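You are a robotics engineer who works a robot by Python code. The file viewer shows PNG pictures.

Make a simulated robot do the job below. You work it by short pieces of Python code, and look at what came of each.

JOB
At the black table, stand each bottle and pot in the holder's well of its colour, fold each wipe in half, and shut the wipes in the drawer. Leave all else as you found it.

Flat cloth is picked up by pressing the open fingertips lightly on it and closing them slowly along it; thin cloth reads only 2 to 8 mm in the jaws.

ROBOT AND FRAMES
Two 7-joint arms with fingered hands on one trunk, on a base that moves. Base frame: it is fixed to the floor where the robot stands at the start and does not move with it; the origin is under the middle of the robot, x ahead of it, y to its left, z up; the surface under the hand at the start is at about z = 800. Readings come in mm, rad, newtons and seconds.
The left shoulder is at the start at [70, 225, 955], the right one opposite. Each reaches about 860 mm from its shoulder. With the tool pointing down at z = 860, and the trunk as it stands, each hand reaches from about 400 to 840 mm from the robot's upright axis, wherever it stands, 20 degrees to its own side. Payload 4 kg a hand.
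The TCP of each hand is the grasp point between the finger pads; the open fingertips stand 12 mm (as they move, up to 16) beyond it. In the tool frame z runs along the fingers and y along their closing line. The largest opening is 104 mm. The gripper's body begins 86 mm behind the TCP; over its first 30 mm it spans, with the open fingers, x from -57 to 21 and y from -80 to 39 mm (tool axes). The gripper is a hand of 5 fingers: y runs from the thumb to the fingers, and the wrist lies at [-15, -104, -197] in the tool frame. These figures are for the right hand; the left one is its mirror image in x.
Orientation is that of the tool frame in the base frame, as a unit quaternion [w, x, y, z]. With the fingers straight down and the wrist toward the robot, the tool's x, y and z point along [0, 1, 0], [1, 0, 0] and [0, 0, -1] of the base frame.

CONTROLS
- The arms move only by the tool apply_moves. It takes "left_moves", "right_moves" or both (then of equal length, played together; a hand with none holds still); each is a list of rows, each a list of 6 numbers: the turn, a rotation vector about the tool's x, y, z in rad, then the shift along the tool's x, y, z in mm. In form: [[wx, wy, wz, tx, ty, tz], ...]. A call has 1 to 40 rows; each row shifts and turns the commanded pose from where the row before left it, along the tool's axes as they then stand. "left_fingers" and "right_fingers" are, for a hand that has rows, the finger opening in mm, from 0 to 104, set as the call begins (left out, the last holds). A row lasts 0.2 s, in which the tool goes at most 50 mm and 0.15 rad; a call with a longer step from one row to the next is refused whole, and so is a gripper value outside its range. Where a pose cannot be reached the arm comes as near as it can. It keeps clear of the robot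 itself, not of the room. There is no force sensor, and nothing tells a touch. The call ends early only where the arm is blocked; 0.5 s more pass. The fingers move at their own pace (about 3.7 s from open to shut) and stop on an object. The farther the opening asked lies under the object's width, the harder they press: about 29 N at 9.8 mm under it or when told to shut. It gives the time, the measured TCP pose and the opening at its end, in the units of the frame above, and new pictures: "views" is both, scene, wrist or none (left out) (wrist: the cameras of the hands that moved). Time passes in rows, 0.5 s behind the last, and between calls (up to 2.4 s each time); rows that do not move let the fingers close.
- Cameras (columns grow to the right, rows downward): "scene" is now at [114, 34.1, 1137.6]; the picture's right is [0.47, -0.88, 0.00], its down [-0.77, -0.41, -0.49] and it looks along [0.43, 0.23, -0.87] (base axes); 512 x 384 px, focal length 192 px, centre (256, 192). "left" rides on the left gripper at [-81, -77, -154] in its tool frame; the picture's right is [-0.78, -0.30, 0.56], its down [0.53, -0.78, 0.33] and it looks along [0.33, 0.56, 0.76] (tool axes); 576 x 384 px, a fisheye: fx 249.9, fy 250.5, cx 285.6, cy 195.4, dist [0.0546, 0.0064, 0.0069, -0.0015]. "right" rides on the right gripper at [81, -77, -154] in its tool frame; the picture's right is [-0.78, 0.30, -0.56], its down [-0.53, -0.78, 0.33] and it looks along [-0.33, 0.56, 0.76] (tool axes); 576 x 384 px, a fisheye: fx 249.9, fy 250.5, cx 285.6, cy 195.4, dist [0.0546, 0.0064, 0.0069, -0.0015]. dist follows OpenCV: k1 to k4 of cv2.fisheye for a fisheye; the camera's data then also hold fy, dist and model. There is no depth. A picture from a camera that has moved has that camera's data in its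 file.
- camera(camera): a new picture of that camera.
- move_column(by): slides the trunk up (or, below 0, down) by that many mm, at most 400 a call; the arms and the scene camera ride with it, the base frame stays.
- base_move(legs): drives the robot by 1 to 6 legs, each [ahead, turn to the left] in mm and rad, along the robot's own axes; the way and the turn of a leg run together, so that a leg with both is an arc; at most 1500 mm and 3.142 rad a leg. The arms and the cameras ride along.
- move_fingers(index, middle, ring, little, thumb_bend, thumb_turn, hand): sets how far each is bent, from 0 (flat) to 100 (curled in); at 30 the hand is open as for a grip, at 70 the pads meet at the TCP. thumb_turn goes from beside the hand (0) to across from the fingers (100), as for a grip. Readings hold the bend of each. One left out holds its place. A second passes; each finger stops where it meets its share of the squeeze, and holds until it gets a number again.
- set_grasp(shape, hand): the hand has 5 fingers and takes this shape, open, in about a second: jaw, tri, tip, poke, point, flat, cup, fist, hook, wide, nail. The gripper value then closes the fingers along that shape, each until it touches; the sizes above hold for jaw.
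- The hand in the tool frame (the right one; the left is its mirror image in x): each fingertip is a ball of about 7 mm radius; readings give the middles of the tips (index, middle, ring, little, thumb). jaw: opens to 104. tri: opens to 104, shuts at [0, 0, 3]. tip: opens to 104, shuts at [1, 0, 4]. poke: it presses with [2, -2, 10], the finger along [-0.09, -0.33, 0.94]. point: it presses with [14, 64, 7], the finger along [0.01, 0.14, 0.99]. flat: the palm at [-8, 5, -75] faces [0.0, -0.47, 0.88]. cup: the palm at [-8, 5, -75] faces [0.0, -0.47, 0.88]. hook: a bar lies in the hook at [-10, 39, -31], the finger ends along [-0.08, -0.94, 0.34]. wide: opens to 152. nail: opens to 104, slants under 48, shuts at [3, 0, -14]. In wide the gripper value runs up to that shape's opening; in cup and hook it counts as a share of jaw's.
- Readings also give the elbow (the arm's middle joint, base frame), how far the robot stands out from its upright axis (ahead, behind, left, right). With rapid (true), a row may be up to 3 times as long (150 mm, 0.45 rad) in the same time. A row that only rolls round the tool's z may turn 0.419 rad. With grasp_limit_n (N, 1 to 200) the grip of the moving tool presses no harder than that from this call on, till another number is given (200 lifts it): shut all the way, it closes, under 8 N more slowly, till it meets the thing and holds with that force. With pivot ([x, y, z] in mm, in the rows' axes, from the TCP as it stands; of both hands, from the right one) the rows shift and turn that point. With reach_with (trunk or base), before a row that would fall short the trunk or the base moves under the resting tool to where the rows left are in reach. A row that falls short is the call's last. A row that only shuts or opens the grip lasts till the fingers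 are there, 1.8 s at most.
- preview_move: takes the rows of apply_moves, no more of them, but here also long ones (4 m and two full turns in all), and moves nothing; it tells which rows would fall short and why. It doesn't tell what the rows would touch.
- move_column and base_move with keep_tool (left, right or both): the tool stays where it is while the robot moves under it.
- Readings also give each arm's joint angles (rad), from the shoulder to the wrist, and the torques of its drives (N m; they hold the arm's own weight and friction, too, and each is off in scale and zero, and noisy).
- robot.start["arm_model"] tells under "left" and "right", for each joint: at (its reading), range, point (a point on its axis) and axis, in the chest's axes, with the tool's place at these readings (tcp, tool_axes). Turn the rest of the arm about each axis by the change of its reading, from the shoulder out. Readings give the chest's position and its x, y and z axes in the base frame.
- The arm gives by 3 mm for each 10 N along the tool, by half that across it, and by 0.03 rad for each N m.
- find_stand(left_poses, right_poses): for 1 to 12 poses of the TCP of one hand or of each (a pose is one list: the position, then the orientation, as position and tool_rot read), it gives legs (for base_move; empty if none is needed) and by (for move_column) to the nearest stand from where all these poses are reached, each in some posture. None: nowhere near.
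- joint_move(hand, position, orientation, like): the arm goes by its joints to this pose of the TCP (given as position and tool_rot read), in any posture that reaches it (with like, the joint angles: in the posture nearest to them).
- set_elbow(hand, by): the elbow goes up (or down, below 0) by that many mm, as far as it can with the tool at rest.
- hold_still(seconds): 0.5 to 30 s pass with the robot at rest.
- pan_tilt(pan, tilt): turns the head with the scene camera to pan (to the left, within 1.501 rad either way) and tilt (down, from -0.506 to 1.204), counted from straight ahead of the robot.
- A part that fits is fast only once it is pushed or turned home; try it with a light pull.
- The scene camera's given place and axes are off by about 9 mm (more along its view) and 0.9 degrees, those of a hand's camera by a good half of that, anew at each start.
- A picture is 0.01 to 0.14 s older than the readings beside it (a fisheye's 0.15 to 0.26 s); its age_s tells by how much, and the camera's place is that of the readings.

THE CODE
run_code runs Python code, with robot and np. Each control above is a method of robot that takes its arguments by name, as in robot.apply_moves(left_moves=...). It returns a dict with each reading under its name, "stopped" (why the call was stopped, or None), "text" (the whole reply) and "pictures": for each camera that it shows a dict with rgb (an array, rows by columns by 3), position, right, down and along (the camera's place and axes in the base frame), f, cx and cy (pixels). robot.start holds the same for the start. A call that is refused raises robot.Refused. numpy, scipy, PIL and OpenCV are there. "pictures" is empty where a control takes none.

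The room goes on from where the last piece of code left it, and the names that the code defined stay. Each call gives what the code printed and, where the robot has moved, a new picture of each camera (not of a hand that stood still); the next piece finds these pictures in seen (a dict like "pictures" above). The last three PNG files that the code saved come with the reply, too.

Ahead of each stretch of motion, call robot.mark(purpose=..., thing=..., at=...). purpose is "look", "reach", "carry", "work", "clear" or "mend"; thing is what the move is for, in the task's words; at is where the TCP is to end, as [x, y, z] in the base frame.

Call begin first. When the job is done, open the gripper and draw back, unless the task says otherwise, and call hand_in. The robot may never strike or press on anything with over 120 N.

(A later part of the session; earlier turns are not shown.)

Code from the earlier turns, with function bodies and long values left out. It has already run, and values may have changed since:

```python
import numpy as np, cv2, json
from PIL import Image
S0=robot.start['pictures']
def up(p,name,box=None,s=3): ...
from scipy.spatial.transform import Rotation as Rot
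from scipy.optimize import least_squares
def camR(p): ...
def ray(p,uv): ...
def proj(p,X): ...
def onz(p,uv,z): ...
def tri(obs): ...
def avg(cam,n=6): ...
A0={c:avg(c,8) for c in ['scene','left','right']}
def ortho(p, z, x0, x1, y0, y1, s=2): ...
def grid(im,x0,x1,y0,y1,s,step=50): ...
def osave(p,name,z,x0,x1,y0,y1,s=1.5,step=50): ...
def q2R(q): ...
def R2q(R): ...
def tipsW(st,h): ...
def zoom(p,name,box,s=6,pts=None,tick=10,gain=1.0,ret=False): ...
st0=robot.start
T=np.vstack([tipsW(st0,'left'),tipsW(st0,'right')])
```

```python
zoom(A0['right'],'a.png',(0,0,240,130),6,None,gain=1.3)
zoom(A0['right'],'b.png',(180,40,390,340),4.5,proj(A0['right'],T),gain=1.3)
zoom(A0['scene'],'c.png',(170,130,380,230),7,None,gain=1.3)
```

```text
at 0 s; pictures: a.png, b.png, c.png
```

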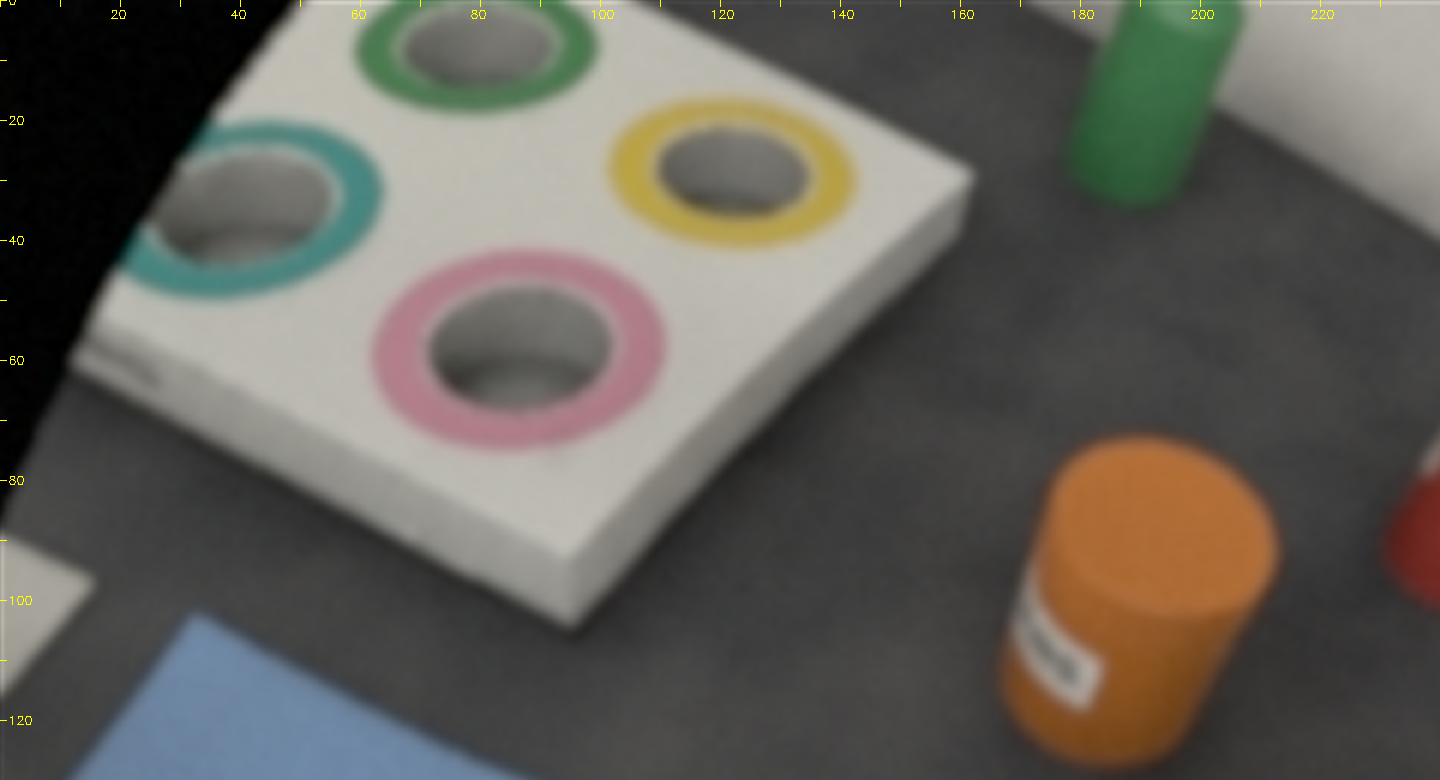

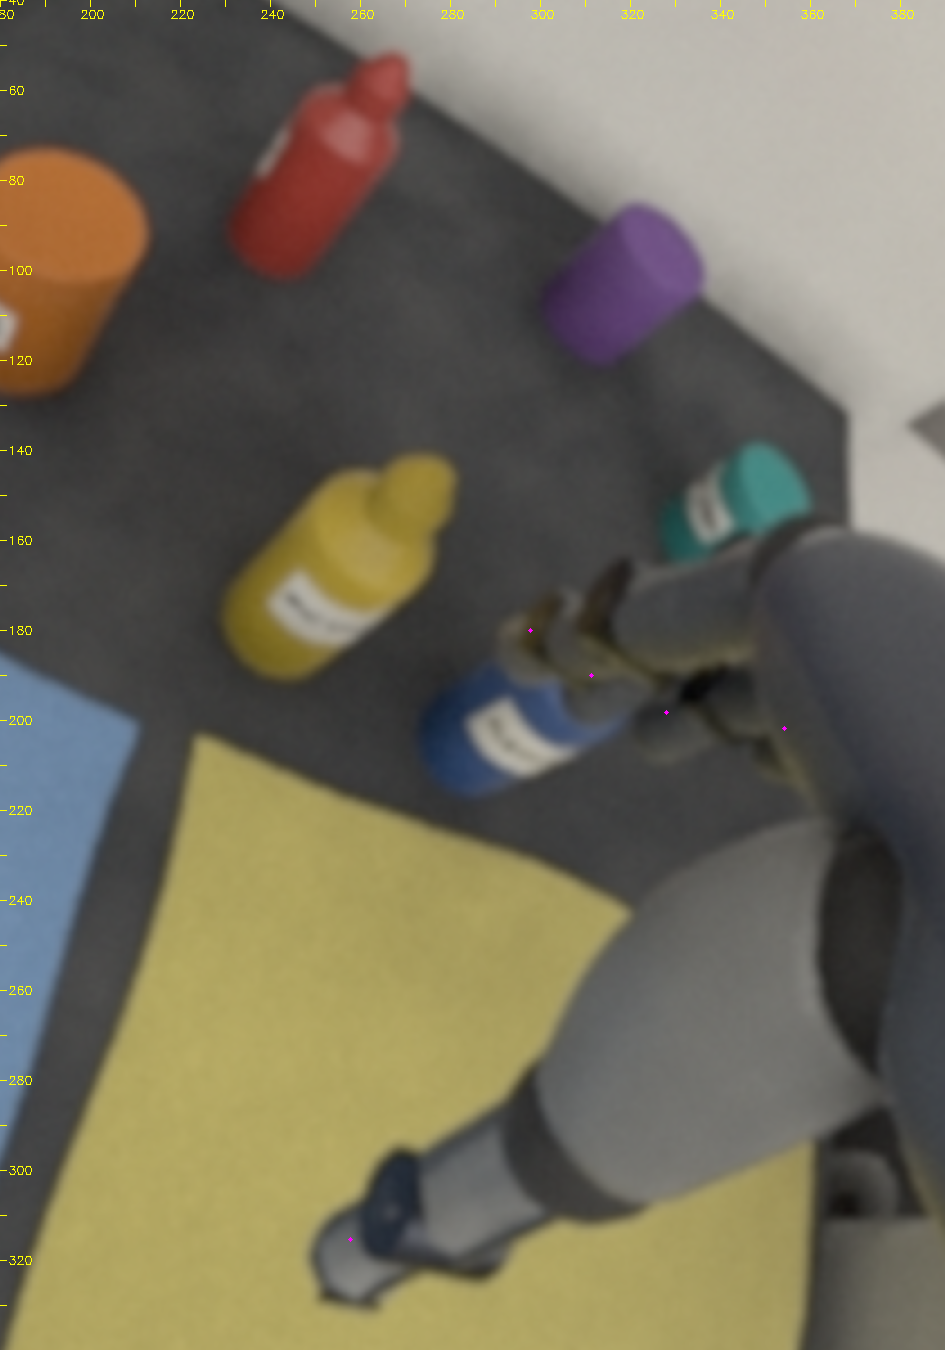

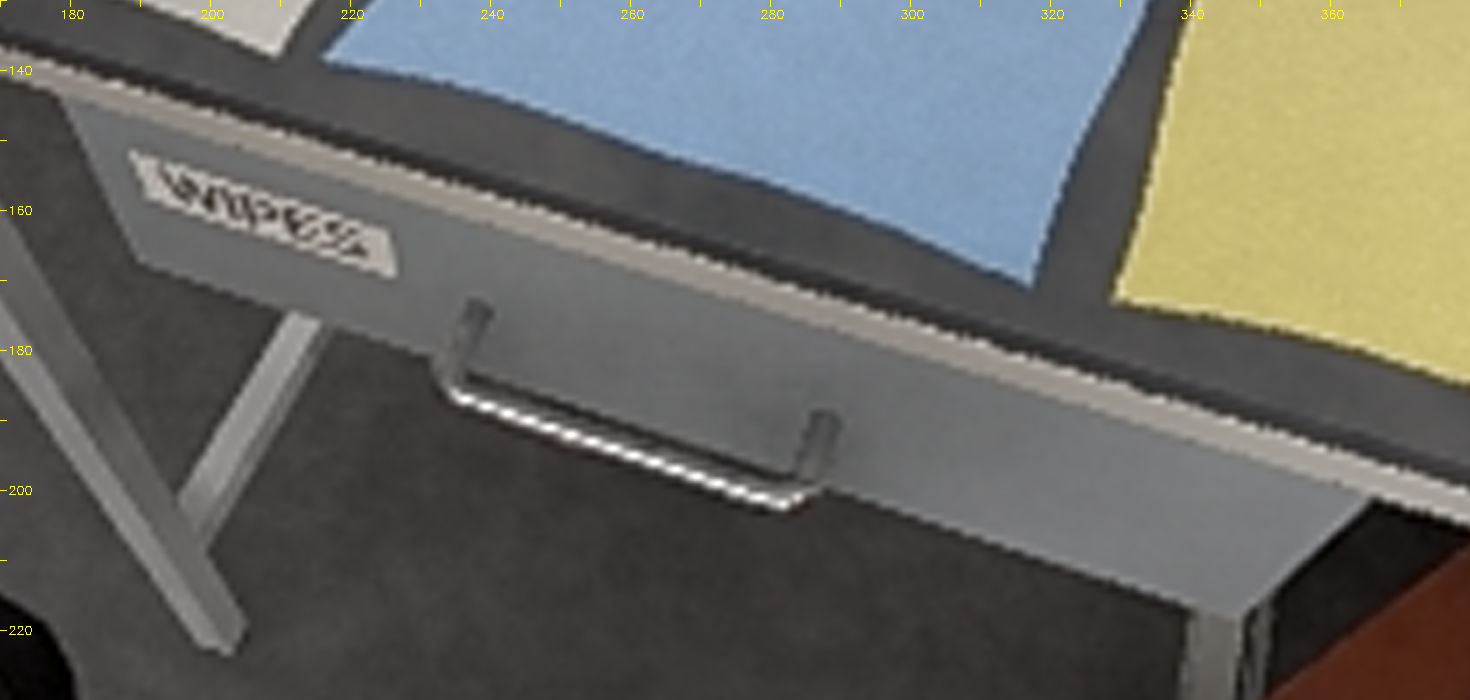

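```python
for c in A0: A0[c]['cam']=c
OBS=[]; KN=[]
def Z(box,s): return lambda x,y:(x/s+box[0],y/s+box[1])
def add(p,f,d,sig=0.5):
    for k,v in d.items(): OBS.append((p,k,np.array(f(*v)),sig))
def known(p,f,X,v,sig=1.0): KN.append((p,np.array(X),np.array(f(*v)),sig))
f=Z((110,0),7); p=A0['scene']
add(p,f,dict(wFR=(973,573),wNR=(698,966),wNL=(108,794),wFL=(476,465),bFL=(1029,578),bNL=(741,969),hFR=(1311,343),hNR=(1217,515),hNRb=(1211,558),
 Wred=(749,278),Wblue=(889,305),Wgreen=(1040,334),Wyellow=(1196,364),Wpurple=(826,379),Wteal=(981,410),Wpink=(1147,444),tFL=(763,187)),0.4)
for i,v in zip([4,0,1,2],[(561,728),(786,549),(745,537),(707,515)]): known(p,f,T[i],v,0.6)
f=Z((280,0),6)
add(p,f,dict(bFR=(359,622),bNR=(226,1026),yFL=(394,621),yNL=(294,1039),yFR=(992,757),yNR=(1071,1263),tFR=(948,389)),0.4)
known(p,f,T[9],(553,553),0.8)
f=Z((140,0),4); p=A0['left']
add(p,f,dict(wFR=(550,517),wNR=(1001,1210),bFL=(596,463),bNL=(1052,1154),bFR=(1137,34),hFR=(512,136),hNR=(668,239),hNRb=(700,283),
 Wyellow=(471,226),Wpink=(536,286),Wgreen=(344,350),Wteal=(388,427),Wblue=(229,473),Wred=(130,586),tFL=(74,545)))
for i,v in zip([0,1,2,4],[(503,714),(448,755),(386,785),(668,1272)]): known(p,f,T[i],v,1.2)
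f=Z((0,0),6); p=A0['right']
add(p,f,dict(wFR=(95,580),bFL=(197,610),hFR=(975,176),hNR=(568,556),hNRb=(571,630),Wyellow=(732,172),Wpink=(520,349),Wgreen=(477,47),Wteal=(244,210)))
f=Z((180,40),4.5)
add(p,f,dict(bFR=(140,723),yFL=(197,733),tFR=(848,412)))
for i,v in zip([5,6,7,9],[(530,648),(597,690),(665,730),(350,1262)]): known(p,f,T[i],v,1.2)
CORR={c:np.zeros(6) for c in A0}
def cor(p,c=None):
    if c is None: c=CORR[p['cam']]
    R=camR(p); q=dict(p)
    # orthonormalise
    u,_,vt=np.linalg.svd(R); R=u@vt
    q['position']=np.array(p['position'])+c[:3]@R
    R2=Rot.from_rotvec(c[3:]).as_matrix().T@R
    q['right'],q['down'],q['along']=R2
    return q
PTS={}
def plane_of(n):
    if n[0] in 'wby' and len(n)==3: return 'cloth'
    if n[0]=='t' and len(n)==3: return 'table'
    if n[0]=='W' or n in('hFR','hNR','hFL','hNL'): return 'hold'
    return None
ZT=[800.,825.]; ZPRIOR=[800,4]
def BA(verbose=True):
    names=sorted({o[1] for o in OBS}); cams=['scene','left','right']
    x0=[]
    for c in cams: x0+=list(CORR[c])
    x0+=ZT
    for n in names:
        if n not in PTS:
            ob=[(cor(o[0]),o[2]) for o in OBS if o[1]==n]
            PTS[n]=onz(ob[0][0],ob[0][1],825 if plane_of(n)=='hold' else 800) if (len(ob)<2 or plane_of(n)) else tri(ob)[0]
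        x0+=list(PTS[n])
    def res(x,det=False):
        C={c:x[6*i:6*i+6] for i,c in enumerate(cams)}; zt,zh=x[18:20]
        P={n:x[20+3*i:23+3*i] for i,n in enumerate(names)}
        cache={}
        def cp(p):
            if id(p) not in cache: cache[id(p)]=cor(p,C[p['cam']])
            return cache[id(p)]
        r=[];D=[]
        for p,n,uv,s in OBS:
            e=proj(cp(p),P[n])-uv; r+=list(e/s); D.append((p['cam'],n,e))
        for p,X,uv,s in KN:
            e=proj(cp(p),X)-uv; r+=list(e/s); D.append((p['cam'],'known',e))
        for c in cams:
            sp,sr=(6,0.01) if c=='scene' else (3.5,0.006)
            r+=list(C[c][:3]/sp)+list(C[c][3:]/sr)
        r.append((zt-ZPRIOR[0])/ZPRIOR[1])
        for n in names:
            pl=plane_of(n)
            if pl=='cloth': r.append((P[n][2]-zt-1.5)/0.7)
            if pl=='table': r.append((P[n][2]-zt)/0.5)
            if pl=='hold': r.append((P[n][2]-zh)/0.2)
        return D if det else np.array(r)
    s=least_squares(res,np.array(x0),loss='soft_l1',f_scale=2,x_scale='jac')
    x=s.x
    for i,c in enumerate(cams): CORR[c]=x[6*i:6*i+6]
    ZT[:]=list(x[18:20])
    for i,n in enumerate(names): PTS[n]=x[20+3*i:23+3*i]
    cov=np.linalg.pinv(s.jac.T@s.jac); sd=np.sqrt(np.diag(cov))
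    if verbose:
        for i,c in enumerate(cams): print(c,CORR[c][:3],np.round(np.degrees(CORR[c][3:]),2).tolist(),sd[6*i:6*i+3])
        print('z',np.array(ZT),sd[18:20],'cost',s.cost,len(s.fun))
        for i,n in enumerate(names): print(n,PTS[n],sd[20+3*i:23+3*i])
        print([(c,n,np.round(e,1).tolist()) for c,n,e in res(x,True) if np.hypot(*e)>1.0])
BA()
```

```text
scene [-4.9  2.1 -4.6] [0.42, 0.2, -0.2] [2.1 1.8 1.7]
left [3.6 1.6 2.3] [-0.19, 0.73, -0.03] [0.9 1.1 1.3]
right [ 1.4 -4.2 -1.4] [0.01, -0.37, 0.64] [0.9 1.1 1.2]
z [798.1 825. ] [1.3 1.5] cost 18.478840678299413 170
Wblue [753.2 452.2 825. ] [3.3 2.1 1.5]
Wgreen [763.4 375.  825. ] [2.7 1.5 1.5]
Wpink [697.4 287.1 825. ] [2.  1.  1.5]
Wpurple [678.3 441.9 825. ] [3.3 2.5 1.5]
Wred [744.2 528.2 825. ] [3.5 2.8 1.5]
Wteal [687.5 364.8 825. ] [2.2 1.3 1.5]
Wyellow [773.4 297.4 825. ] [2.6 1.2 1.5]
bFL [621.5 305.4 799.7] [1.7 1.  1.4]
bFR [644.6  55.  799.5] [1.4 0.8 1.5]
bNL [367.9 284.2 799.6] [0.8 0.9 1.4]
bNR [392.2  33.  799.6] [1.6 1.3 1.5]
hFR [819.8 258.6 825. ] [2.9 1.1 1.5]
hNR [664.  239.2 825. ] [1.7 0.8 1.5]
hNRb [662.8 238.8 804.4] [1.9 0.9 1.8]
tFL [896.3 626.4 798.1] [6.  4.5 1.4]
tFR [1006.3 -178.4  798.1] [4.4 2.8 1.4]
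wFL [578.6 575.7 799.6] [3.3 3.5 1.5]
wFR [613.7 328.6 799.6] [1.7 1.1 1.4]
wNL [329.5 548.2 799.6] [1.9 3.2 1.5]
wNR [362.2 299.  799.5] [0.9 1.  1.4]
yFL [650.9  40.1 799.8] [1.4 0.9 1.5]
yFR [ 684.3 -210.   799.6] [3.2 2.3 1.5]
yNL [398.4   9.3 799.6] [1.7 1.4 1.5]
yNR [ 432.1 -241.3  799.6] [2.2 2.5 1.5]
[('left', 'known', [-1.0, -1.6]), ('right', 'known', [-1.4, 1.0]), ('right', 'known', [1.2, -0.3])]
at 0 s; pictures: none, as the robot has not moved
```

```python
ims=[grid(ortho(cor(A0[c]),825,620,840,210,600,3),620,840,210,600,3,20) for c in ['scene','left','right']]
Image.fromarray(np.vstack(ims)).save('a.png')
sc=cor(A0['scene']); rc=cor(A0['right']); lc=cor(A0['left'])
fa=Z((110,0),7); fb=Z((280,0),6); ra=Z((0,0),6); rb=Z((180,40),4.5); lz=Z((140,0),4)
print('orange top',tri([(sc,fb(260,362)),(rc,ra(1163,525))]))
print('teal top',tri([(sc,fb(827,402)),(rc,rb(771,487))]))
print('pink top',tri([(sc,fa(1031,182)),(lc,lz(224,313))]))
print('yellow tip',tri([(sc,fb(524,372)),(rc,rb(437,472))]))
print('red tip',tri([(sc,fb(438,213)),(rc,rb(395,65))]))
print('green tip',tri([(sc,fb(186,105)),(lc,np.array([612,5])/2.5)]))
for z in (860,865,870): print('purple top',z,onz(rc,rb(663,255),z))
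print('handle',tri([(sc,Z((170,130),7)(452,392)),(lc,np.array([1222,742])/2.5)]))
```

```text
orange top (array([727.7, 147.3, 853.7]), [array([0.1, 0.1]), array([-0.2, -0.2])])
teal top (array([839. , -97.8, 845.5]), [array([-0.3,  0.2]), array([ 0.4, -0. ])])
pink top (array([845.6, 423.8, 848.8]), [array([0. , 0.3]), array([-0.3, -0.2])])
yellow tip (array([693.5,  34.8, 890.5]), [array([ 0.1, -0. ]), array([-0.2, -0. ])])
red tip (array([827.7, 102.4, 887.5]), [array([ 0., -0.]), array([-0.1, -0. ])])
green tip (array([890.6, 252.5, 883.9]), [array([-0.1,  1.1]), array([-1.1, -0.8])])
purple top 860 [888.9 -15.6 860. ]
purple top 865 [880.1 -13.3 865. ]
purple top 870 [871.3 -10.9 870. ]
handle (array([318. , 211.9, 705.1]), [array([-0.3,  0.1]), array([ 0.2, -0.7])])
at 0 s; pictures: a.png
```

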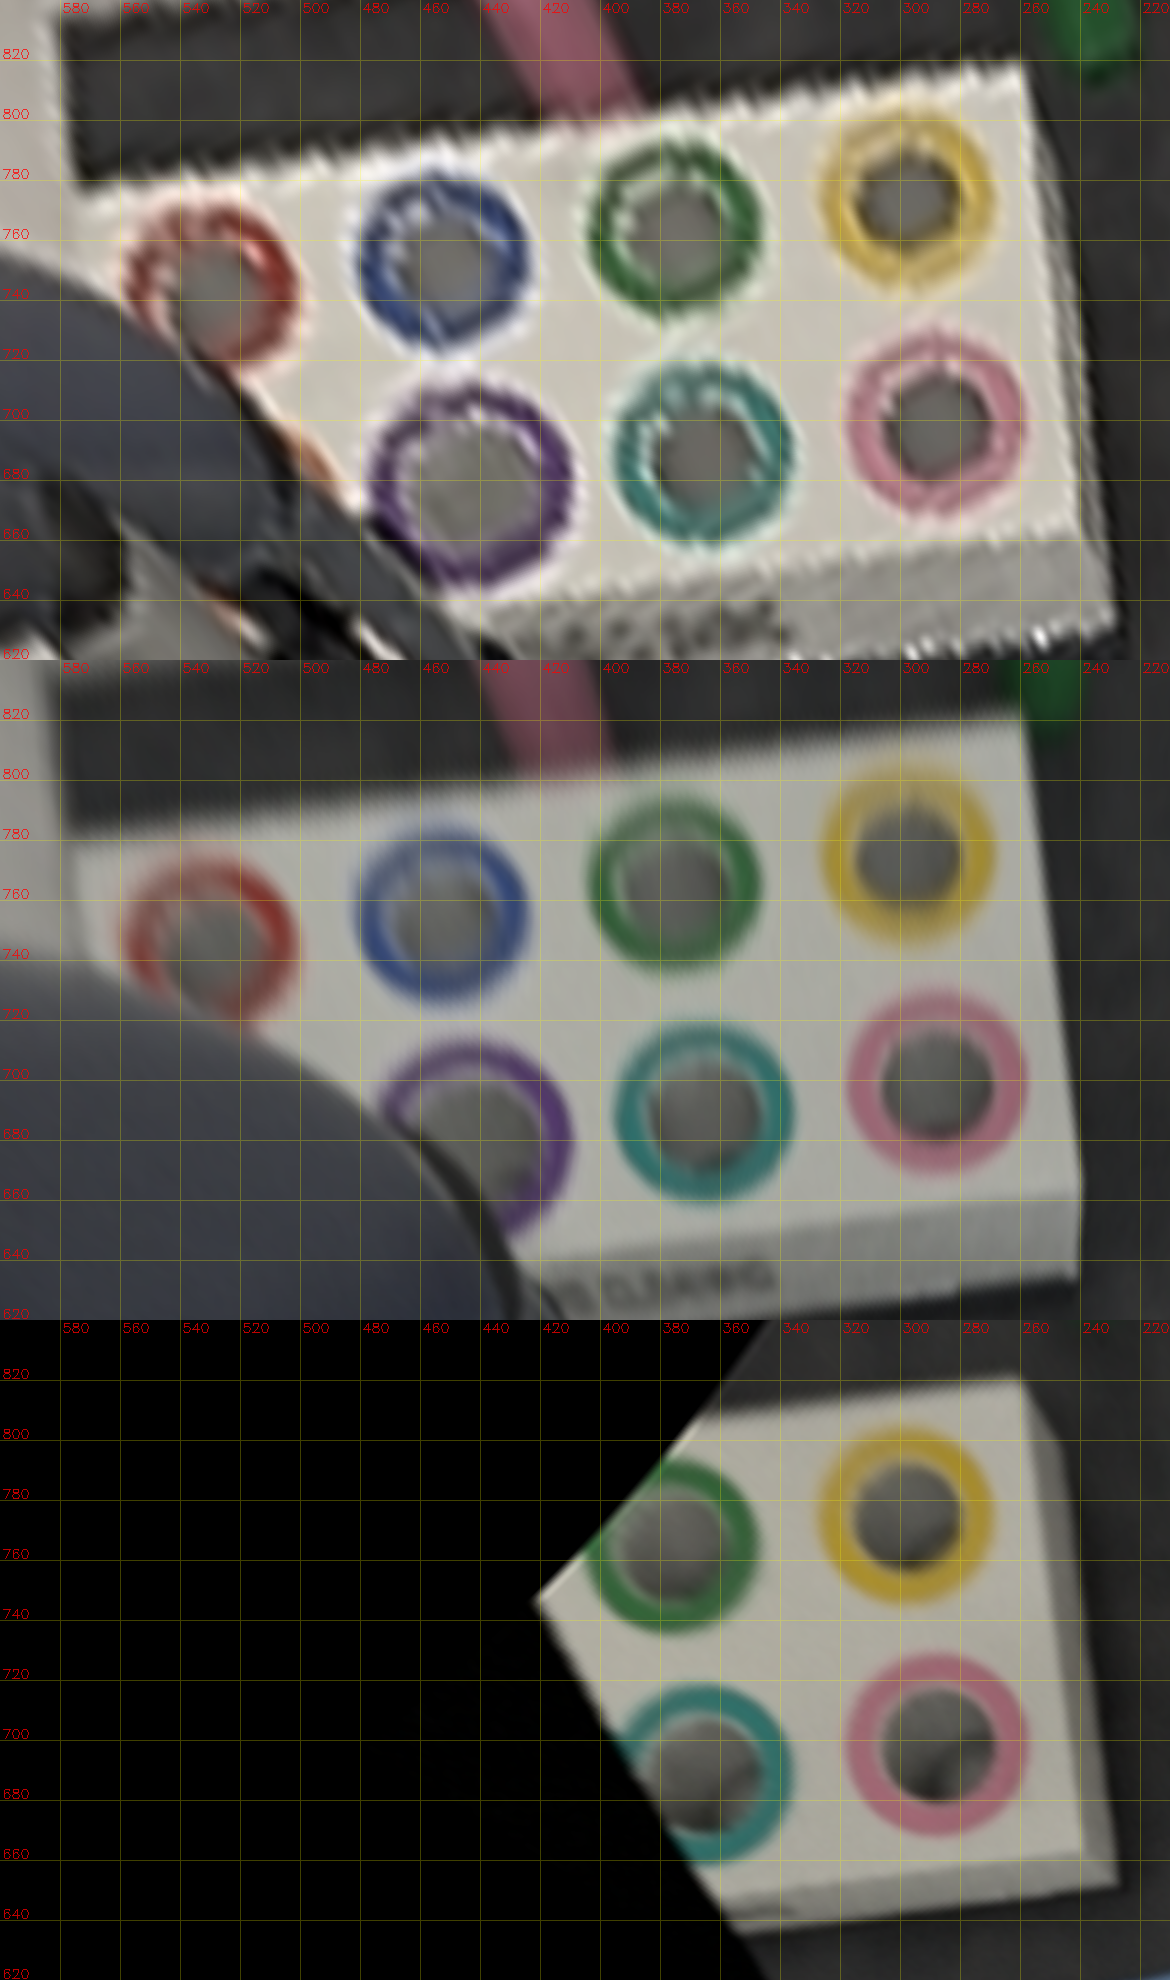

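```python
def circ(c,r,z,n=48):
    a=np.linspace(0,2*np.pi,n,endpoint=False)
    return np.stack([c[0]+r*np.cos(a),c[1]+r*np.sin(a),np.full(n,z)],-1)
def sil(p,prof,c,z0,box,s,axis=None):
    m=np.zeros((int((box[3]-box[1])*s),int((box[2]-box[0])*s)),np.uint8)
    rings=[]
    for r,h in prof:
        X=circ(c,r,z0+h)
        if axis is not None: X[:,0]+=axis[0]*h; X[:,1]+=axis[1]*h
        rings.append((proj(p,X)-box[:2])*s)
    for a,b in zip(rings[:-1],rings[1:]):
        hull=cv2.convexHull((np.vstack([a,b])*16).astype(np.int32))
        cv2.fillConvexPoly(m,hull,255,cv2.LINE_8,4)
    return m
def overlay(p,items,box,s,gain=1.3,pts=None):
    out=zoom(p,None,box,s,pts,gain=gain,ret=True)
    for it in items:
        m=sil(p,it[0],it[1],it[2],np.array(box),s,it[3] if len(it)>3 else None)
        cs,_=cv2.findContours(m,cv2.RETR_EXTERNAL,cv2.CHAIN_APPROX_NONE)
        cv2.drawContours(out,cs,-1,(0,255,255),1)
    return out
BOT=[(15,0),(15,62),(8,70),(8,80),(4,92)]
OB=dict(orange=([(20.5,0),(20.5,55)],(727.7,147.3)),teal=([(16.5,0),(16.5,48)],(839,-97.8)),pink=([(16.5,0),(16.5,50)],(845.6,423.8)),purple=([(20,0),(20,55)],(901,-19)),
 yellow=(BOT,(693.5,34.8)),red=(BOT,(827.7,102.4)),green=(BOT,(886,252)),blue=(BOT,(695,-33)))
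its=[(v[0],v[1],ZT[0]) for v in OB.values()]
Image.fromarray(overlay(sc,its,(240,5,440,115),7)).save('a.png')
Image.fromarray(overlay(rc,its,(150,0,370,225),6)).save('b.png')
Image.fromarray(overlay(lc,its,(170,0,370,110),6)).save('c.png')
```

```text
at 0 s; pictures: a.png, b.png, c.png
```

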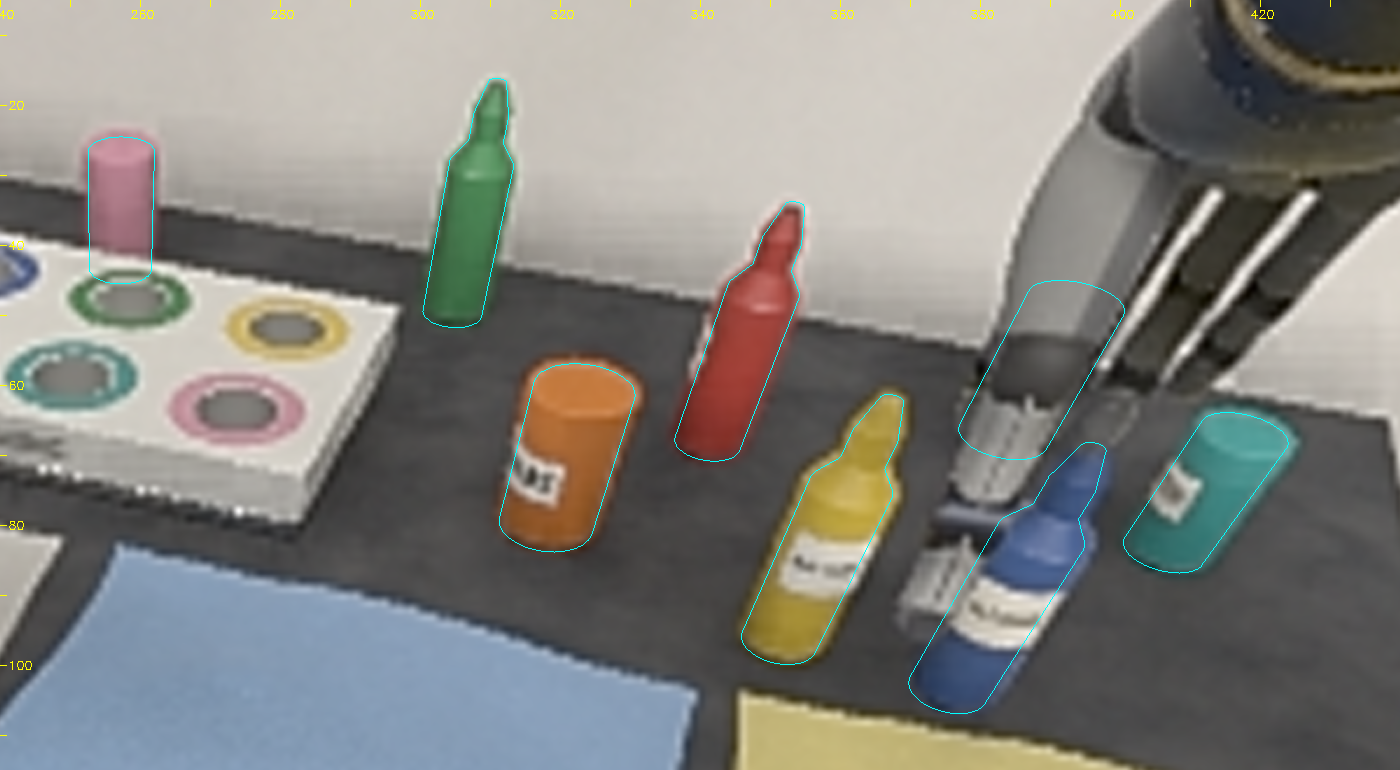

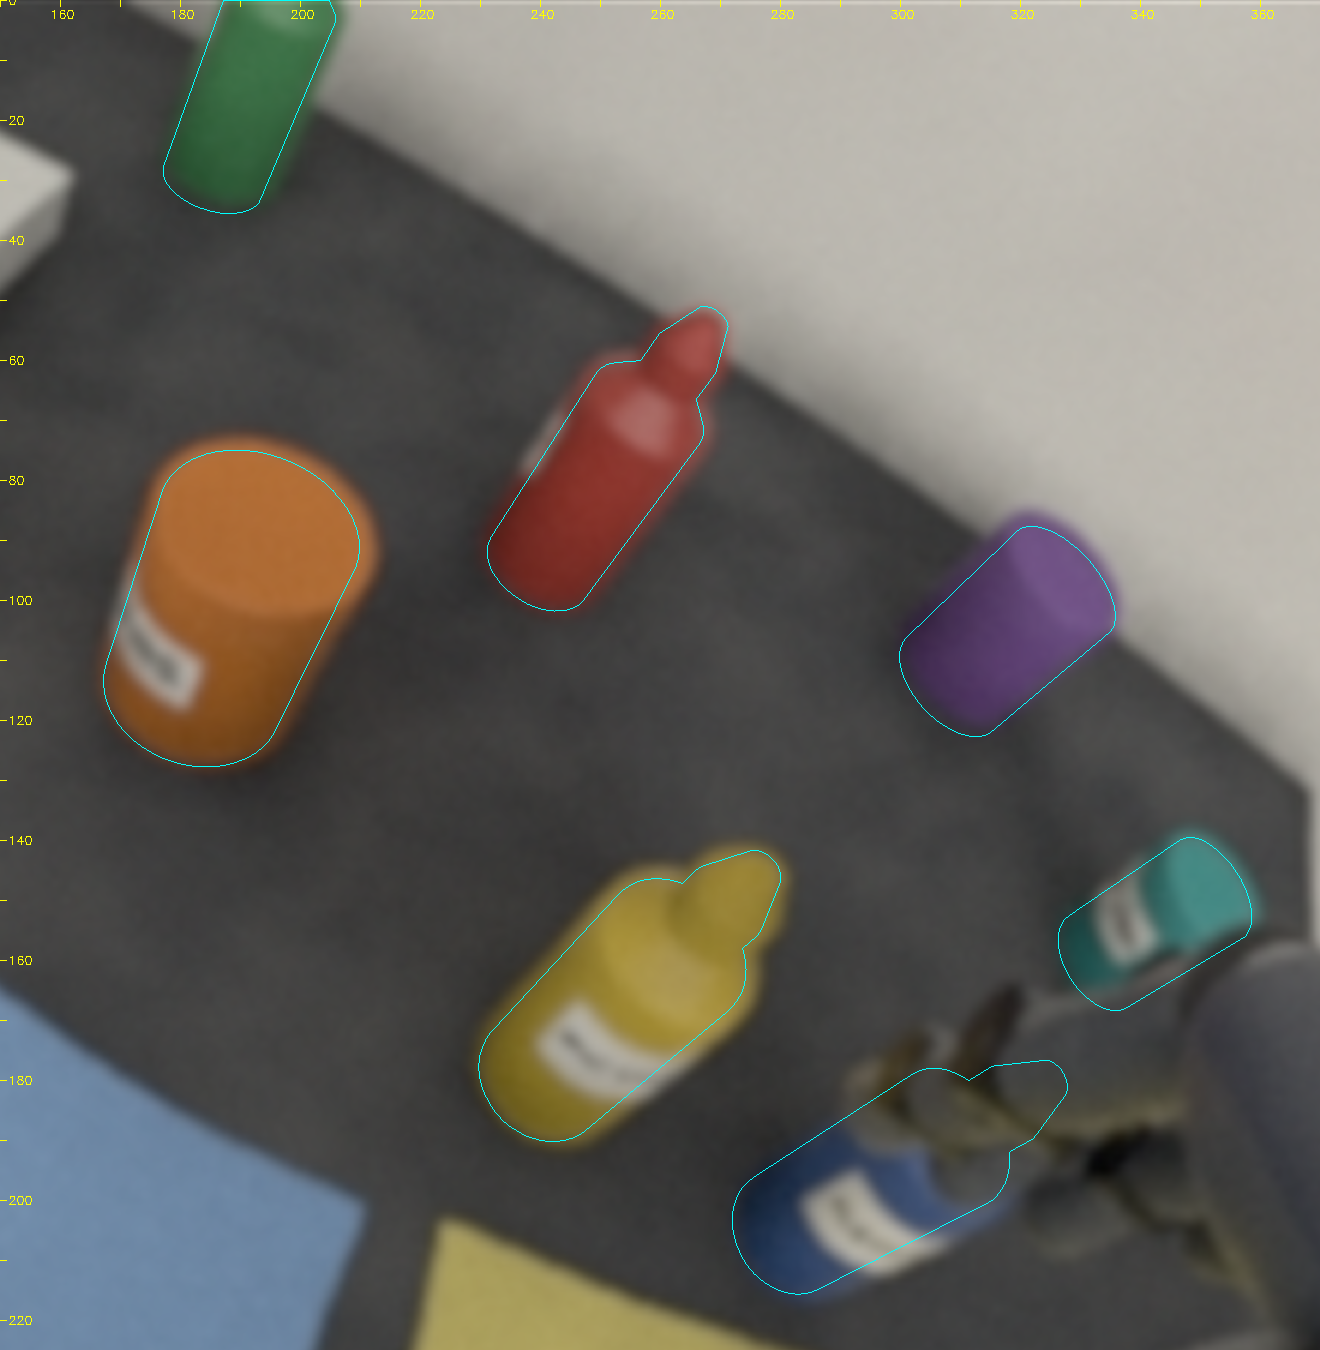

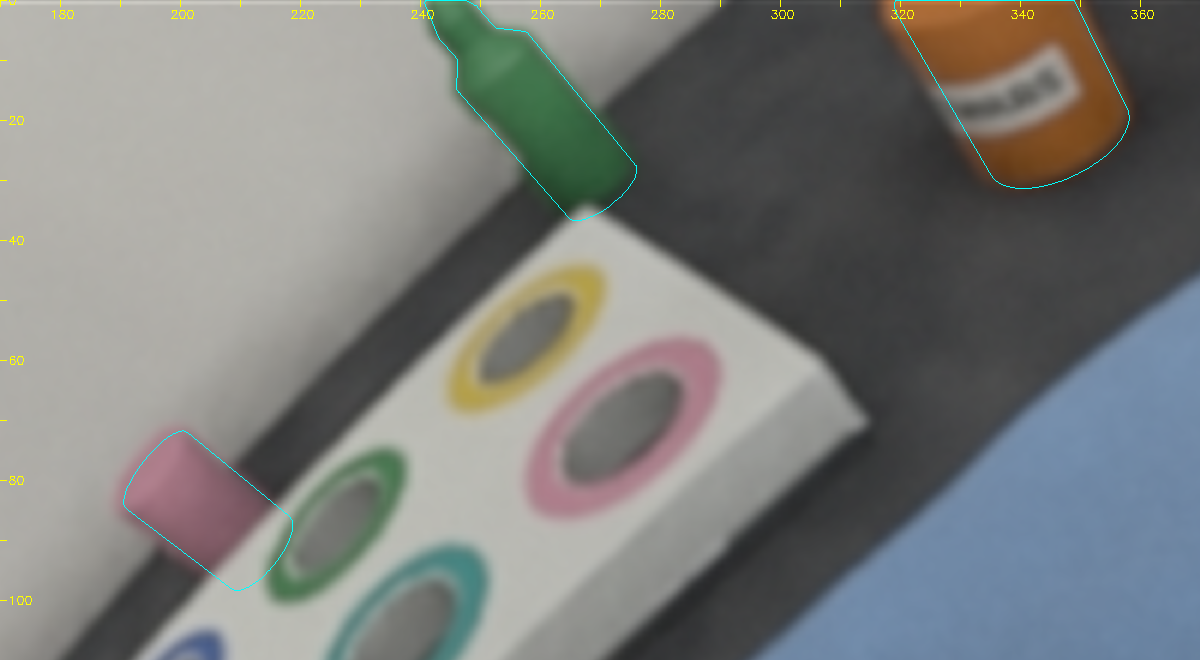

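```python
AM=robot.start['arm_model']
def rod(a,t):
    K=np.array([[0,-a[2],a[1]],[a[2],0,-a[0]],[-a[1],a[0],0]]); return np.eye(3)+np.sin(t)*K+(1-np.cos(t))*K@K
def fk(h,q):
    m=AM[h]; R=np.eye(3); t=np.zeros(3); P=[];A=[]
    for i in range(7):
        a=np.array(m['axis'][i]); a=a/np.linalg.norm(a); p=np.array(m['point'][i])
        P.append(R@p+t); A.append(R@a)
        Ri=rod(a,q[i]-m['at'][i]); t=R@(p-Ri@p)+t; R=R@Ri
    return R@np.array(m['tcp'])+t, R@np.array(m['tool_axes']).T, np.array(P), np.array(A)
def ik(h,p,R,q0,it=80,marg=0.05):
    rg=np.array(AM[h]['range']); q=np.array(q0,float)
    for k in range(it):
        x,Rr,P,A=fk(h,q)
        e=np.r_[(p-x)/300,Rot.from_matrix(R@Rr.T).as_rotvec()]
        J=np.vstack([np.cross(A,x-P).T/300,A.T])
        mid=rg.mean(1); half=(rg[:,1]-rg[:,0])/2
        g=-0.15*((q-mid)/half)**5
        W=np.ones(7)
        for _ in range(3):
            Jw=J*W
            Ji=Jw.T@np.linalg.inv(Jw@Jw.T+1e-3*np.eye(6))
            dq=W*(Ji@e)+W*((np.eye(7)-Ji@Jw)@(g if k<it-15 else 0*g))
            bad=((q+dq<rg[:,0]+marg)&(dq<0))|((q+dq>rg[:,1]-marg)&(dq>0))
            if not (bad&(W>0)).any(): break
            W[bad]=0
        n=np.abs(dq).max()
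        if n>0.3: dq*=0.3/n
        q=np.clip(q+dq,rg[:,0]+marg,rg[:,1]-marg)
    x,Rr,P,A=fk(h,q)
    return q,np.linalg.norm(p-x)+300*np.linalg.norm(Rot.from_matrix(R@Rr.T).as_rotvec()),P
R0=np.array([[0,1,0],[1,0,0],[0,0,-1.]]).T
def Rz(d): return Rot.from_euler('z',d,degrees=True).as_matrix()
def Rd(yaw,pitch=0,roll=0):
    # tool down, fingers side pointing to heading yaw; pitch>0: tool z leans toward fingers side
    return Rz(yaw)@Rot.from_euler('y',-pitch,degrees=True).as_matrix()@Rot.from_euler('x',roll,degrees=True).as_matrix()@R0
def chk(h,p,R,stand,q0=None):
    x,y,hd,z=stand; Rb=Rz(hd)
    q,e,P=ik(h,Rb.T@(np.array(p)-[x,y,z]),Rb.T@R,q0 if q0 is not None else AM[h]['at'])
    rg=np.array(AM[h]['range'])
    return q,e,P@Rb.T+[x,y,z],np.min(np.minimum(q-rg[:,0],rg[:,1]-q))
WELL={k[1:]:v[:2].copy() for k,v in PTS.items() if k[0]=='W'}
WELL['orange']=np.array([668.5,519.5])
for stand in [(0,0,0,955),(150,0,0,1050),(150,100,7,1050)]:
    print(stand)
    for h in ['left','right']:
        sh=np.array(stand[:2])+(Rz(stand[2])@[70,225 if h=='left' else -225,0])[:2]
        out=[]
        for n in OB:
            s=''
            for c in (OB[n][1],WELL[n]):
                yaw=np.degrees(np.arctan2(c[1]-sh[1],c[0]-sh[0]))
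                q,e,P,mg=chk(h,[c[0],c[1],845],Rd(yaw),stand)
                s+=' %.0f/e%.0f/m%.2f'%(np.hypot(*(np.array(c)-sh)),e,mg)
            out.append(n+s)
        print(' ',h,out)
```

```text
(0, 0, 0, 955)
  left ['orange 662/e0/m0.63 667/e0/m0.56', 'teal 834/e676/m0.05 633/e0/m0.56', 'pink 801/e108/m0.74 630/e0/m0.58', 'purple 866/e662/m0.05 646/e0/m0.56', 'yellow 652/e0/m0.66 707/e0/m0.67', 'red 768/e40/m0.39 739/e0/m0.14', 'green 816/e141/m0.85 709/e0/m0.67', 'blue 676/e0/m0.50 720/e0/m0.58']
  right ['orange 756/e57/m0.21 955/e654/m0.34', 'teal 779/e105/m0.51 854/e505/m0.38', 'pink 1011/e515/m0.67 810/e309/m0.62', 'purple 856/e241/m0.76 903/e573/m0.38', 'yellow 675/e0/m0.43 876/e479/m0.38', 'red 825/e157/m0.43 1011/e697/m0.38', 'green 945/e407/m0.44 917/e562/m0.38', 'blue 654/e0/m0.51 962/e649/m0.38']
(150, 0, 0, 1050)
  left ['orange 514/e0/m0.60 537/e0/m0.66', 'teal 698/e0/m0.35 488/e0/m0.53', 'pink 656/e0/m0.67 481/e0/m0.50', 'purple 723/e0/m0.36 507/e0/m0.60', 'yellow 510/e0/m0.62 558/e0/m0.60', 'red 620/e0/m0.68 606/e0/m0.64', 'green 667/e0/m0.71 564/e0/m0.60', 'blue 541/e0/m0.66 580/e0/m0.61']
  right ['orange 630/e0/m0.43 869/e633/m0.17', 'teal 632/e0/m0.68 753/e357/m0.63', 'pink 901/e575/m0.38 700/e7/m0.06', 'purple 711/e0/m0.34 809/e556/m0.33', 'yellow 540/e0/m0.74 761/e184/m0.39', 'red 690/e0/m0.39 918/e654/m0.27', 'green 819/e192/m0.44 810/e505/m0.38', 'blue 512/e0/m0.63 862/e575/m0.34']
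(150, 100, 7, 1050)
  left ['orange 567/e0/m0.67 512/e0/m0.58', 'teal 777/e749/m0.05 497/e0/m0.56', 'pink 660/e0/m0.70 507/e0/m0.60', 'purple 791/e700/m0.05 499/e0/m0.57', 'yellow 583/e0/m0.52 582/e0/m0.64', 'red 676/e0/m0.44 586/e0/m0.61', 'green 699/e0/m0.56 573/e0/m0.62', 'blue 621/e0/m0.34 574/e0/m0.62']
  right ['orange 548/e0/m0.77 762/e351/m0.67', 'teal 592/e0/m0.77 651/e0/m0.30', 'pink 805/e180/m0.31 604/e0/m0.52', 'purple 661/e0/m0.58 704/e7/m0.07', 'yellow 471/e0/m0.46 669/e0/m0.42', 'red 620/e0/m0.72 813/e492/m0.38', 'green 737/e0/m0.12 712/e0/m0.16', 'blue 456/e0/m0.41 760/e179/m0.41']
at 0 s; pictures: none, as the robot has not moved
```

```python
print('sill',tri([(sc,(452.5,61.2)),(rc,(382,134.8))]))
for uv in [(336,272),(331,325),(442,232),(458,383),(326,268),(203,222),(265,266),(476,288)]:
    print(uv,onz(sc,uv,0))
hz=Z((170,130),7)
print('handle R',onz(sc,hz(790,497),705),'posts',onz(sc,hz(480,308),705),onz(sc,hz(823,420),705))
# drawer face plane through the posts
a=onz(sc,hz(480,308),705); b=onz(sc,hz(823,420),705); n=np.cross(b-a,[0,0,1]); n/=np.linalg.norm(n)
def onplane(p,uv,a,n):
    d=ray(p,uv); return p['position']+d*((a-p['position'])@n/(d@n))
for uv in [(140,261),(1243,619),(62,97),(1372,500)]: print('face',onplane(sc,hz(*uv),a,n))
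print('table near corners',onz(sc,fa(55,826),798),onz(sc,fb(1130,1335),798))
zoom(A0['scene'],'a.png',(0,0,512,384),3,None,tick=20,gain=1.8)
r=robot.preview_move(left_moves=[[0,0,0.4,100,0,-50]]); print(r['text'])
for st_ in [(150,-8,-6,1055),(140,-12,-10,1055),(130,-15,-14,1055)]:
    sh=np.array(st_[:2])+(Rz(st_[2])@[70,225,0])[:2]; print(st_,sh)
    for n_ in OB:
        s=''
        for c in (OB[n_][1],WELL[n_]):
            yaw=np.degrees(np.arctan2(c[1]-sh[1],c[0]-sh[0]))
            q,e,P,mg=chk('left',[c[0],c[1],845],Rd(yaw),st_)
            s+=' d%.0f yaw%.0f e%.0f m%.2f elb%s |'%(np.hypot(*(np.array(c)-sh)),yaw,e,mg,P[3].round())
        print('  ',n_,s)
```

```text
sill (array([1015.4, -210.7,  812.7]), [array([ 0.1, -0.1]), array([-0.1,  0. ])])
(336, 272) [ 446.3 -292.3    0. ]
(331, 325) [ 197.1 -340.3    0. ]
(442, 232) [ 979.6 -803.3    0. ]
(458, 383) [ 255.5 -895.     0. ]
(326, 268) [ 440.3 -236.9    0. ]
(203, 222) [337.7 530.9   0. ]
(265, 266) [288.5  69.3   0. ]
(476, 288) [ 722.7 -978.1    0. ]
handle R [338.5  79.4 705. ] posts [357.2 221.9 705. ] [374.2  81.8 705. ]
face [336.5 392.6 652.8]
face [395.1 -90.4 662.4]
face [336.5 392.  756.7]
face [395.  -89.6 761.9]
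table near corners [308.  554.2 798. ] [ 414.3 -259.3  798. ]
every row is in reach
left fingertips at the last pose, as now bent (base frame): [[483.0, 412.0, 920.0], [491.0, 428.0, 919.0], [498.0, 443.0, 923.0], [501.0, 458.0, 942.0], [378.0, 463.0, 921.0]]
(150, -8, -6, 1055) [243.1 208.5]
   orange  d488 yaw-7 e0 m0.53 elb[469. 434. 971.] | d527 yaw36 e0 m0.63 elb[277. 528. 976.] |
   teal  d670 yaw-27 e0 m0.54 elb[565. 203. 981.] | d471 yaw19 e0 m0.47 elb[333. 520. 992.] |
   pink  d640 yaw20 e0 m0.66 elb[449. 443. 947.] | d461 yaw10 e0 m0.43 elb[378. 500. 976.] |
   purple  d696 yaw-19 e0 m0.57 elb[565. 215. 982.] | d494 yaw28 e0 m0.55 elb[ 296.  534. 1031.] |
   yellow  d483 yaw-21 e0 m0.51 elb[516. 378. 979.] | d538 yaw10 e0 m0.60 elb[424. 468. 960.] |
   red  d594 yaw-10 e0 m0.64 elb[523. 354. 958.] | d594 yaw33 e0 m0.69 elb[346. 511. 973.] |
   green  d644 yaw4 e0 m0.67 elb[508. 376. 951.] | d546 yaw18 e0 m0.61 elb[390. 490. 963.] |
   blue  d512 yaw-28 e0 m0.62 elb[543. 326. 980.] | d565 yaw26 e0 m0.64 elb[363. 504. 967.] |
(140, -12, -10, 1055) [248.  197.4]
   orange  d482 yaw-6 e0 m0.51 elb[467. 430. 970.] | d530 yaw37 e0 m0.55 elb[284. 508. 947.] |
   teal  d661 yaw-27 e0 m0.64 elb[568. 203. 973.] | d470 yaw21 e0 m0.46 elb[ 328.  517. 1028.] |
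   pink  d639 yaw21 e0 m0.66 elb[448. 438. 950.] | d458 yaw11 e0 m0.42 elb[374. 495. 986.] |
   purple  d688 yaw-18 e0 m0.67 elb[568. 215. 974.] | d495 yaw30 e0 m0.56 elb[298. 514. 973.] |
   yellow  d474 yaw-20 e0 m0.48 elb[515. 376. 977.] | d535 yaw11 e0 m0.60 elb[421. 464. 963.] |
   red  d587 yaw-9 e0 m0.63 elb[523. 352. 956.] | d596 yaw34 e0 m0.73 elb[344. 506. 986.] |
   green  d640 yaw5 e0 m0.66 elb[507. 372. 948.] | d545 yaw19 e0 m0.63 elb[387. 485. 970.] |
   blue  d503 yaw-27 e0 m0.59 elb[543. 325. 978.] | d566 yaw27 e0 m0.68 elb[359. 500. 982.] |
(130, -15, -14, 1055) [252.4 186.4]
   orange  d477 yaw-5 e0 m0.49 elb[463. 426. 970.] | d533 yaw39 e0 m0.50 elb[291. 488. 925.] |
   teal  d652 yaw-26 e0 m0.72 elb[570. 202. 966.] | d470 yaw22 e0 m0.46 elb[327. 500. 980.] |
   pink  d639 yaw22 e0 m0.67 elb[447. 433. 954.] | d456 yaw13 e0 m0.41 elb[ 369.  492. 1006.] |
   purple  d680 yaw-18 e0 m0.75 elb[570. 214. 966.] | d497 yaw31 e0 m0.51 elb[301. 494. 944.] |
   yellow  d466 yaw-19 e0 m0.45 elb[513. 374. 975.] | d533 yaw12 e0 m0.62 elb[418. 459. 970.] |
   red  d581 yaw-8 e0 m0.62 elb[522. 349. 955.] | d599 yaw35 e0 m0.71 elb[346. 494. 979.] |
   green  d637 yaw6 e0 m0.65 elb[507. 368. 947.] | d545 yaw20 e0 m0.67 elb[383. 481. 984.] |
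   blue  d494 yaw-26 e0 m0.55 elb[542. 323. 976.] | d567 yaw28 e0 m0.74 elb[ 356.  495. 1002.] |
at 0 s; pictures: scene, a.png
```

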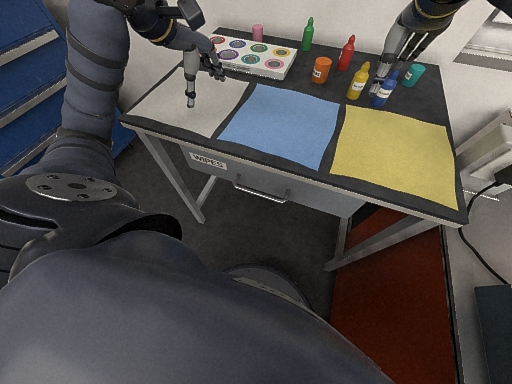

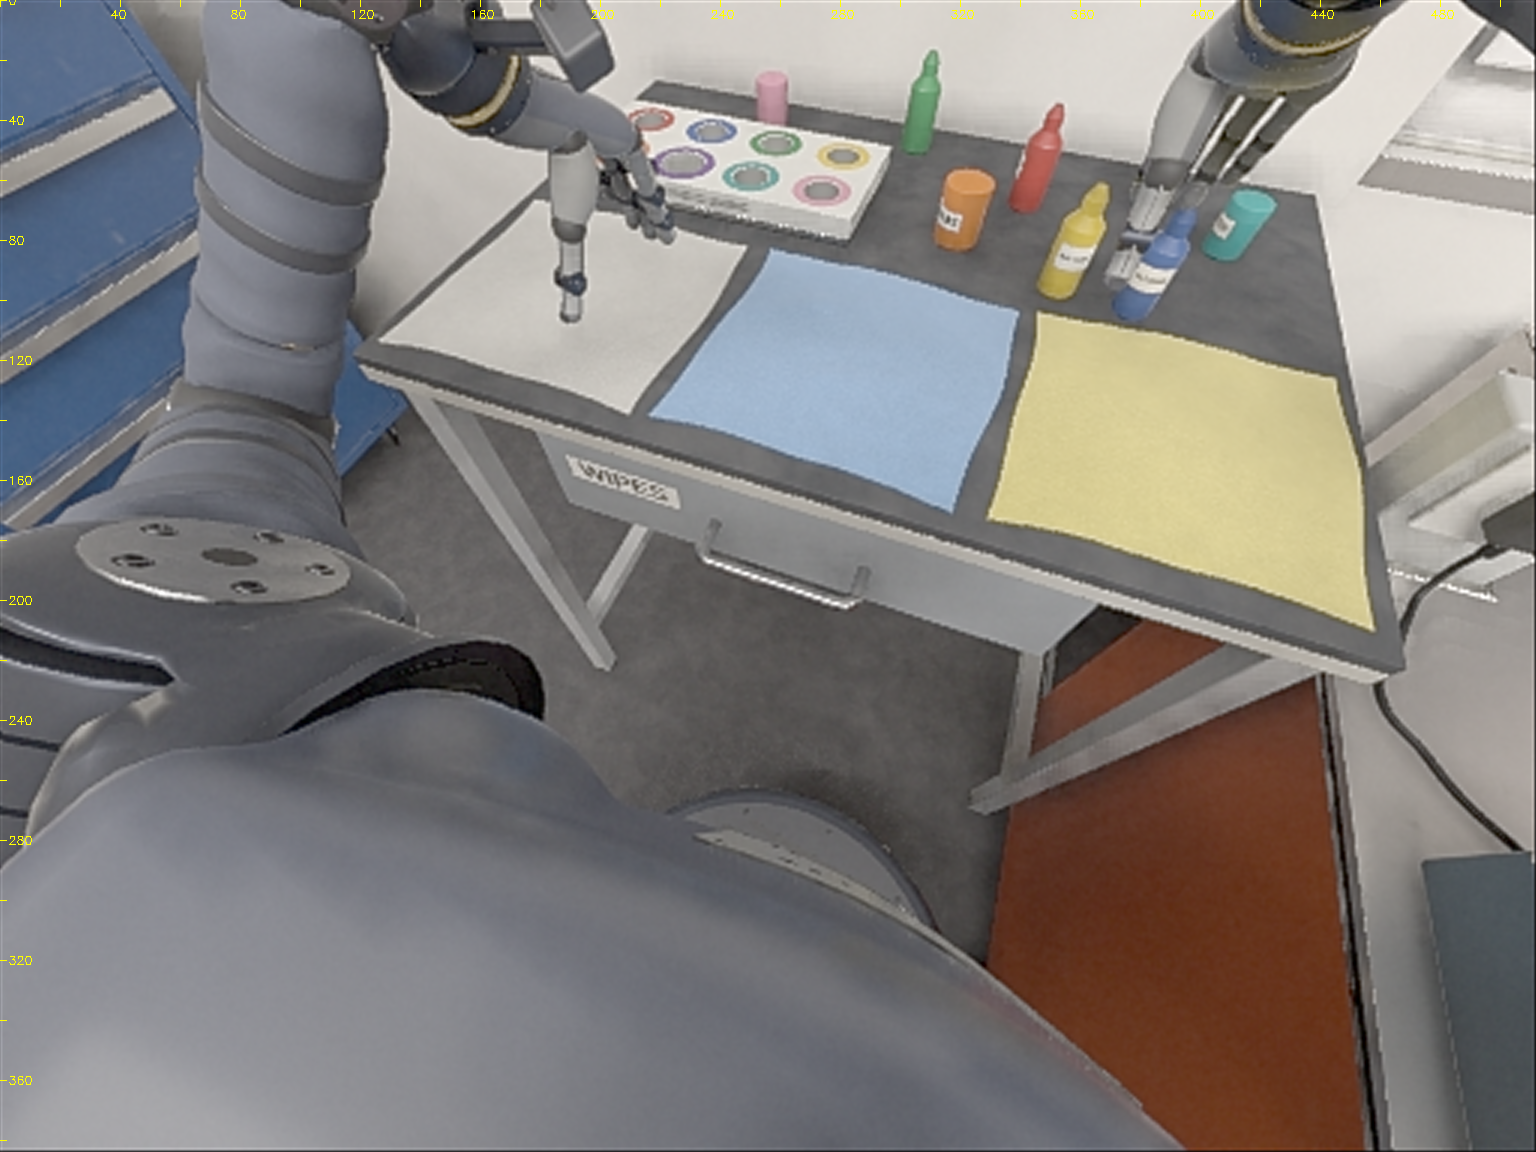

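```python
print('blue cab foot',onz(sc,(132,147),0),onz(sc,(115,158),60))
ST=dict(robot.start)
def upd(r):
    global ST
    ST={k:v for k,v in r.items()}
    if r.get('stopped'): print('STOPPED:',r['stopped'])
    return r
def pic(cam,n=6):
    p=avg(cam,n); p['cam']=cam; return p
robot.mark(purpose='reach',thing='bottles and pots',at=[432,340,973])
r=upd(robot.move_column(by=100)); print(r['text'])
A1={c:pic(c) for c in ['scene','left','right']}; ST1=dict(ST)
robot.mark(purpose='look',thing='room beside the black table',at=[432,340,973])
r=upd(robot.pan_tilt(pan=-0.75,tilt=0.85))
PR=pic('scene')
zoom(PR,'a.png',(0,0,512,384),3,None,tick=20,gain=1.4)
zoom(A1['scene'],'b.png',(100,20,480,260),4,None,tick=20,gain=1.3)
```

```text
blue cab foot [ 584.9 1395.8    0. ] [ 424.8 1352.2   60. ]
time_s: 1.8
left_position: [432.5, 340.3, 972.3]
left_tool_rot: [0.001, 0.707, 0.707, -0.001]
left_opening: 103.7
left_shape: jaw
left_bend: [30.0, 30.0, 30.0, 30.0, 30.0, 97.0]
left_fingertips: [[-5.9, 57.6, 2.8], [11.0, 58.6, 4.2], [27.9, 60.0, -0.2], [43.4, 57.6, -18.7], [0.1, -58.9, 2.4]]
left_joint angles: [0.682, 1.005, 0.03, 2.257, 1.152, -1.969, 0.602]
left_joint torques: [10.22, 7.99, 4.61, -0.28, -0.44, 0.61, 0.02]
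left_elbow: [197.0, 504.0, 930.0]
right_position: [589.9, 2.0, 1014.6]
right_tool_rot: [-0.001, 0.707, 0.707, -0.001]
right_opening: 103.7
right_shape: jaw
right_bend: [30.0, 30.0, 30.0, 30.0, 30.0, 97.0]
right_fingertips: [[6.2, 58.0, 3.0], [-10.2, 58.5, 3.6], [-28.1, 59.9, 0.4], [-43.1, 57.7, -19.4], [0.4, -58.9, 1.4]]
right_joint angles: [1.782, 0.271, -1.365, 1.518, -1.991, 1.625, -1.95]
right_joint torques: [18.96, -0.15, 6.21, -0.37, -0.57, -0.22, 0.11]
right_elbow: [385.0, -295.0, 1127.0]
trunk travel left (down, up): [-550.0, 390.0]
robot x, y, heading: [-1.5, -1.0, -0.001]
stands out: [670.0, 270.0, 580.0, 360.0]
chest position: [0.6, 0.3, 1054.6]
chest axes: [[1.0, 0.0, -0.0006], [0.0, 1.0, -0.0003], [0.0006, 0.0003, 1.0]]
head pan, tilt: [0.489, 1.058]
at 4 s; pictures: scene, right, left, a.png, b.png
```

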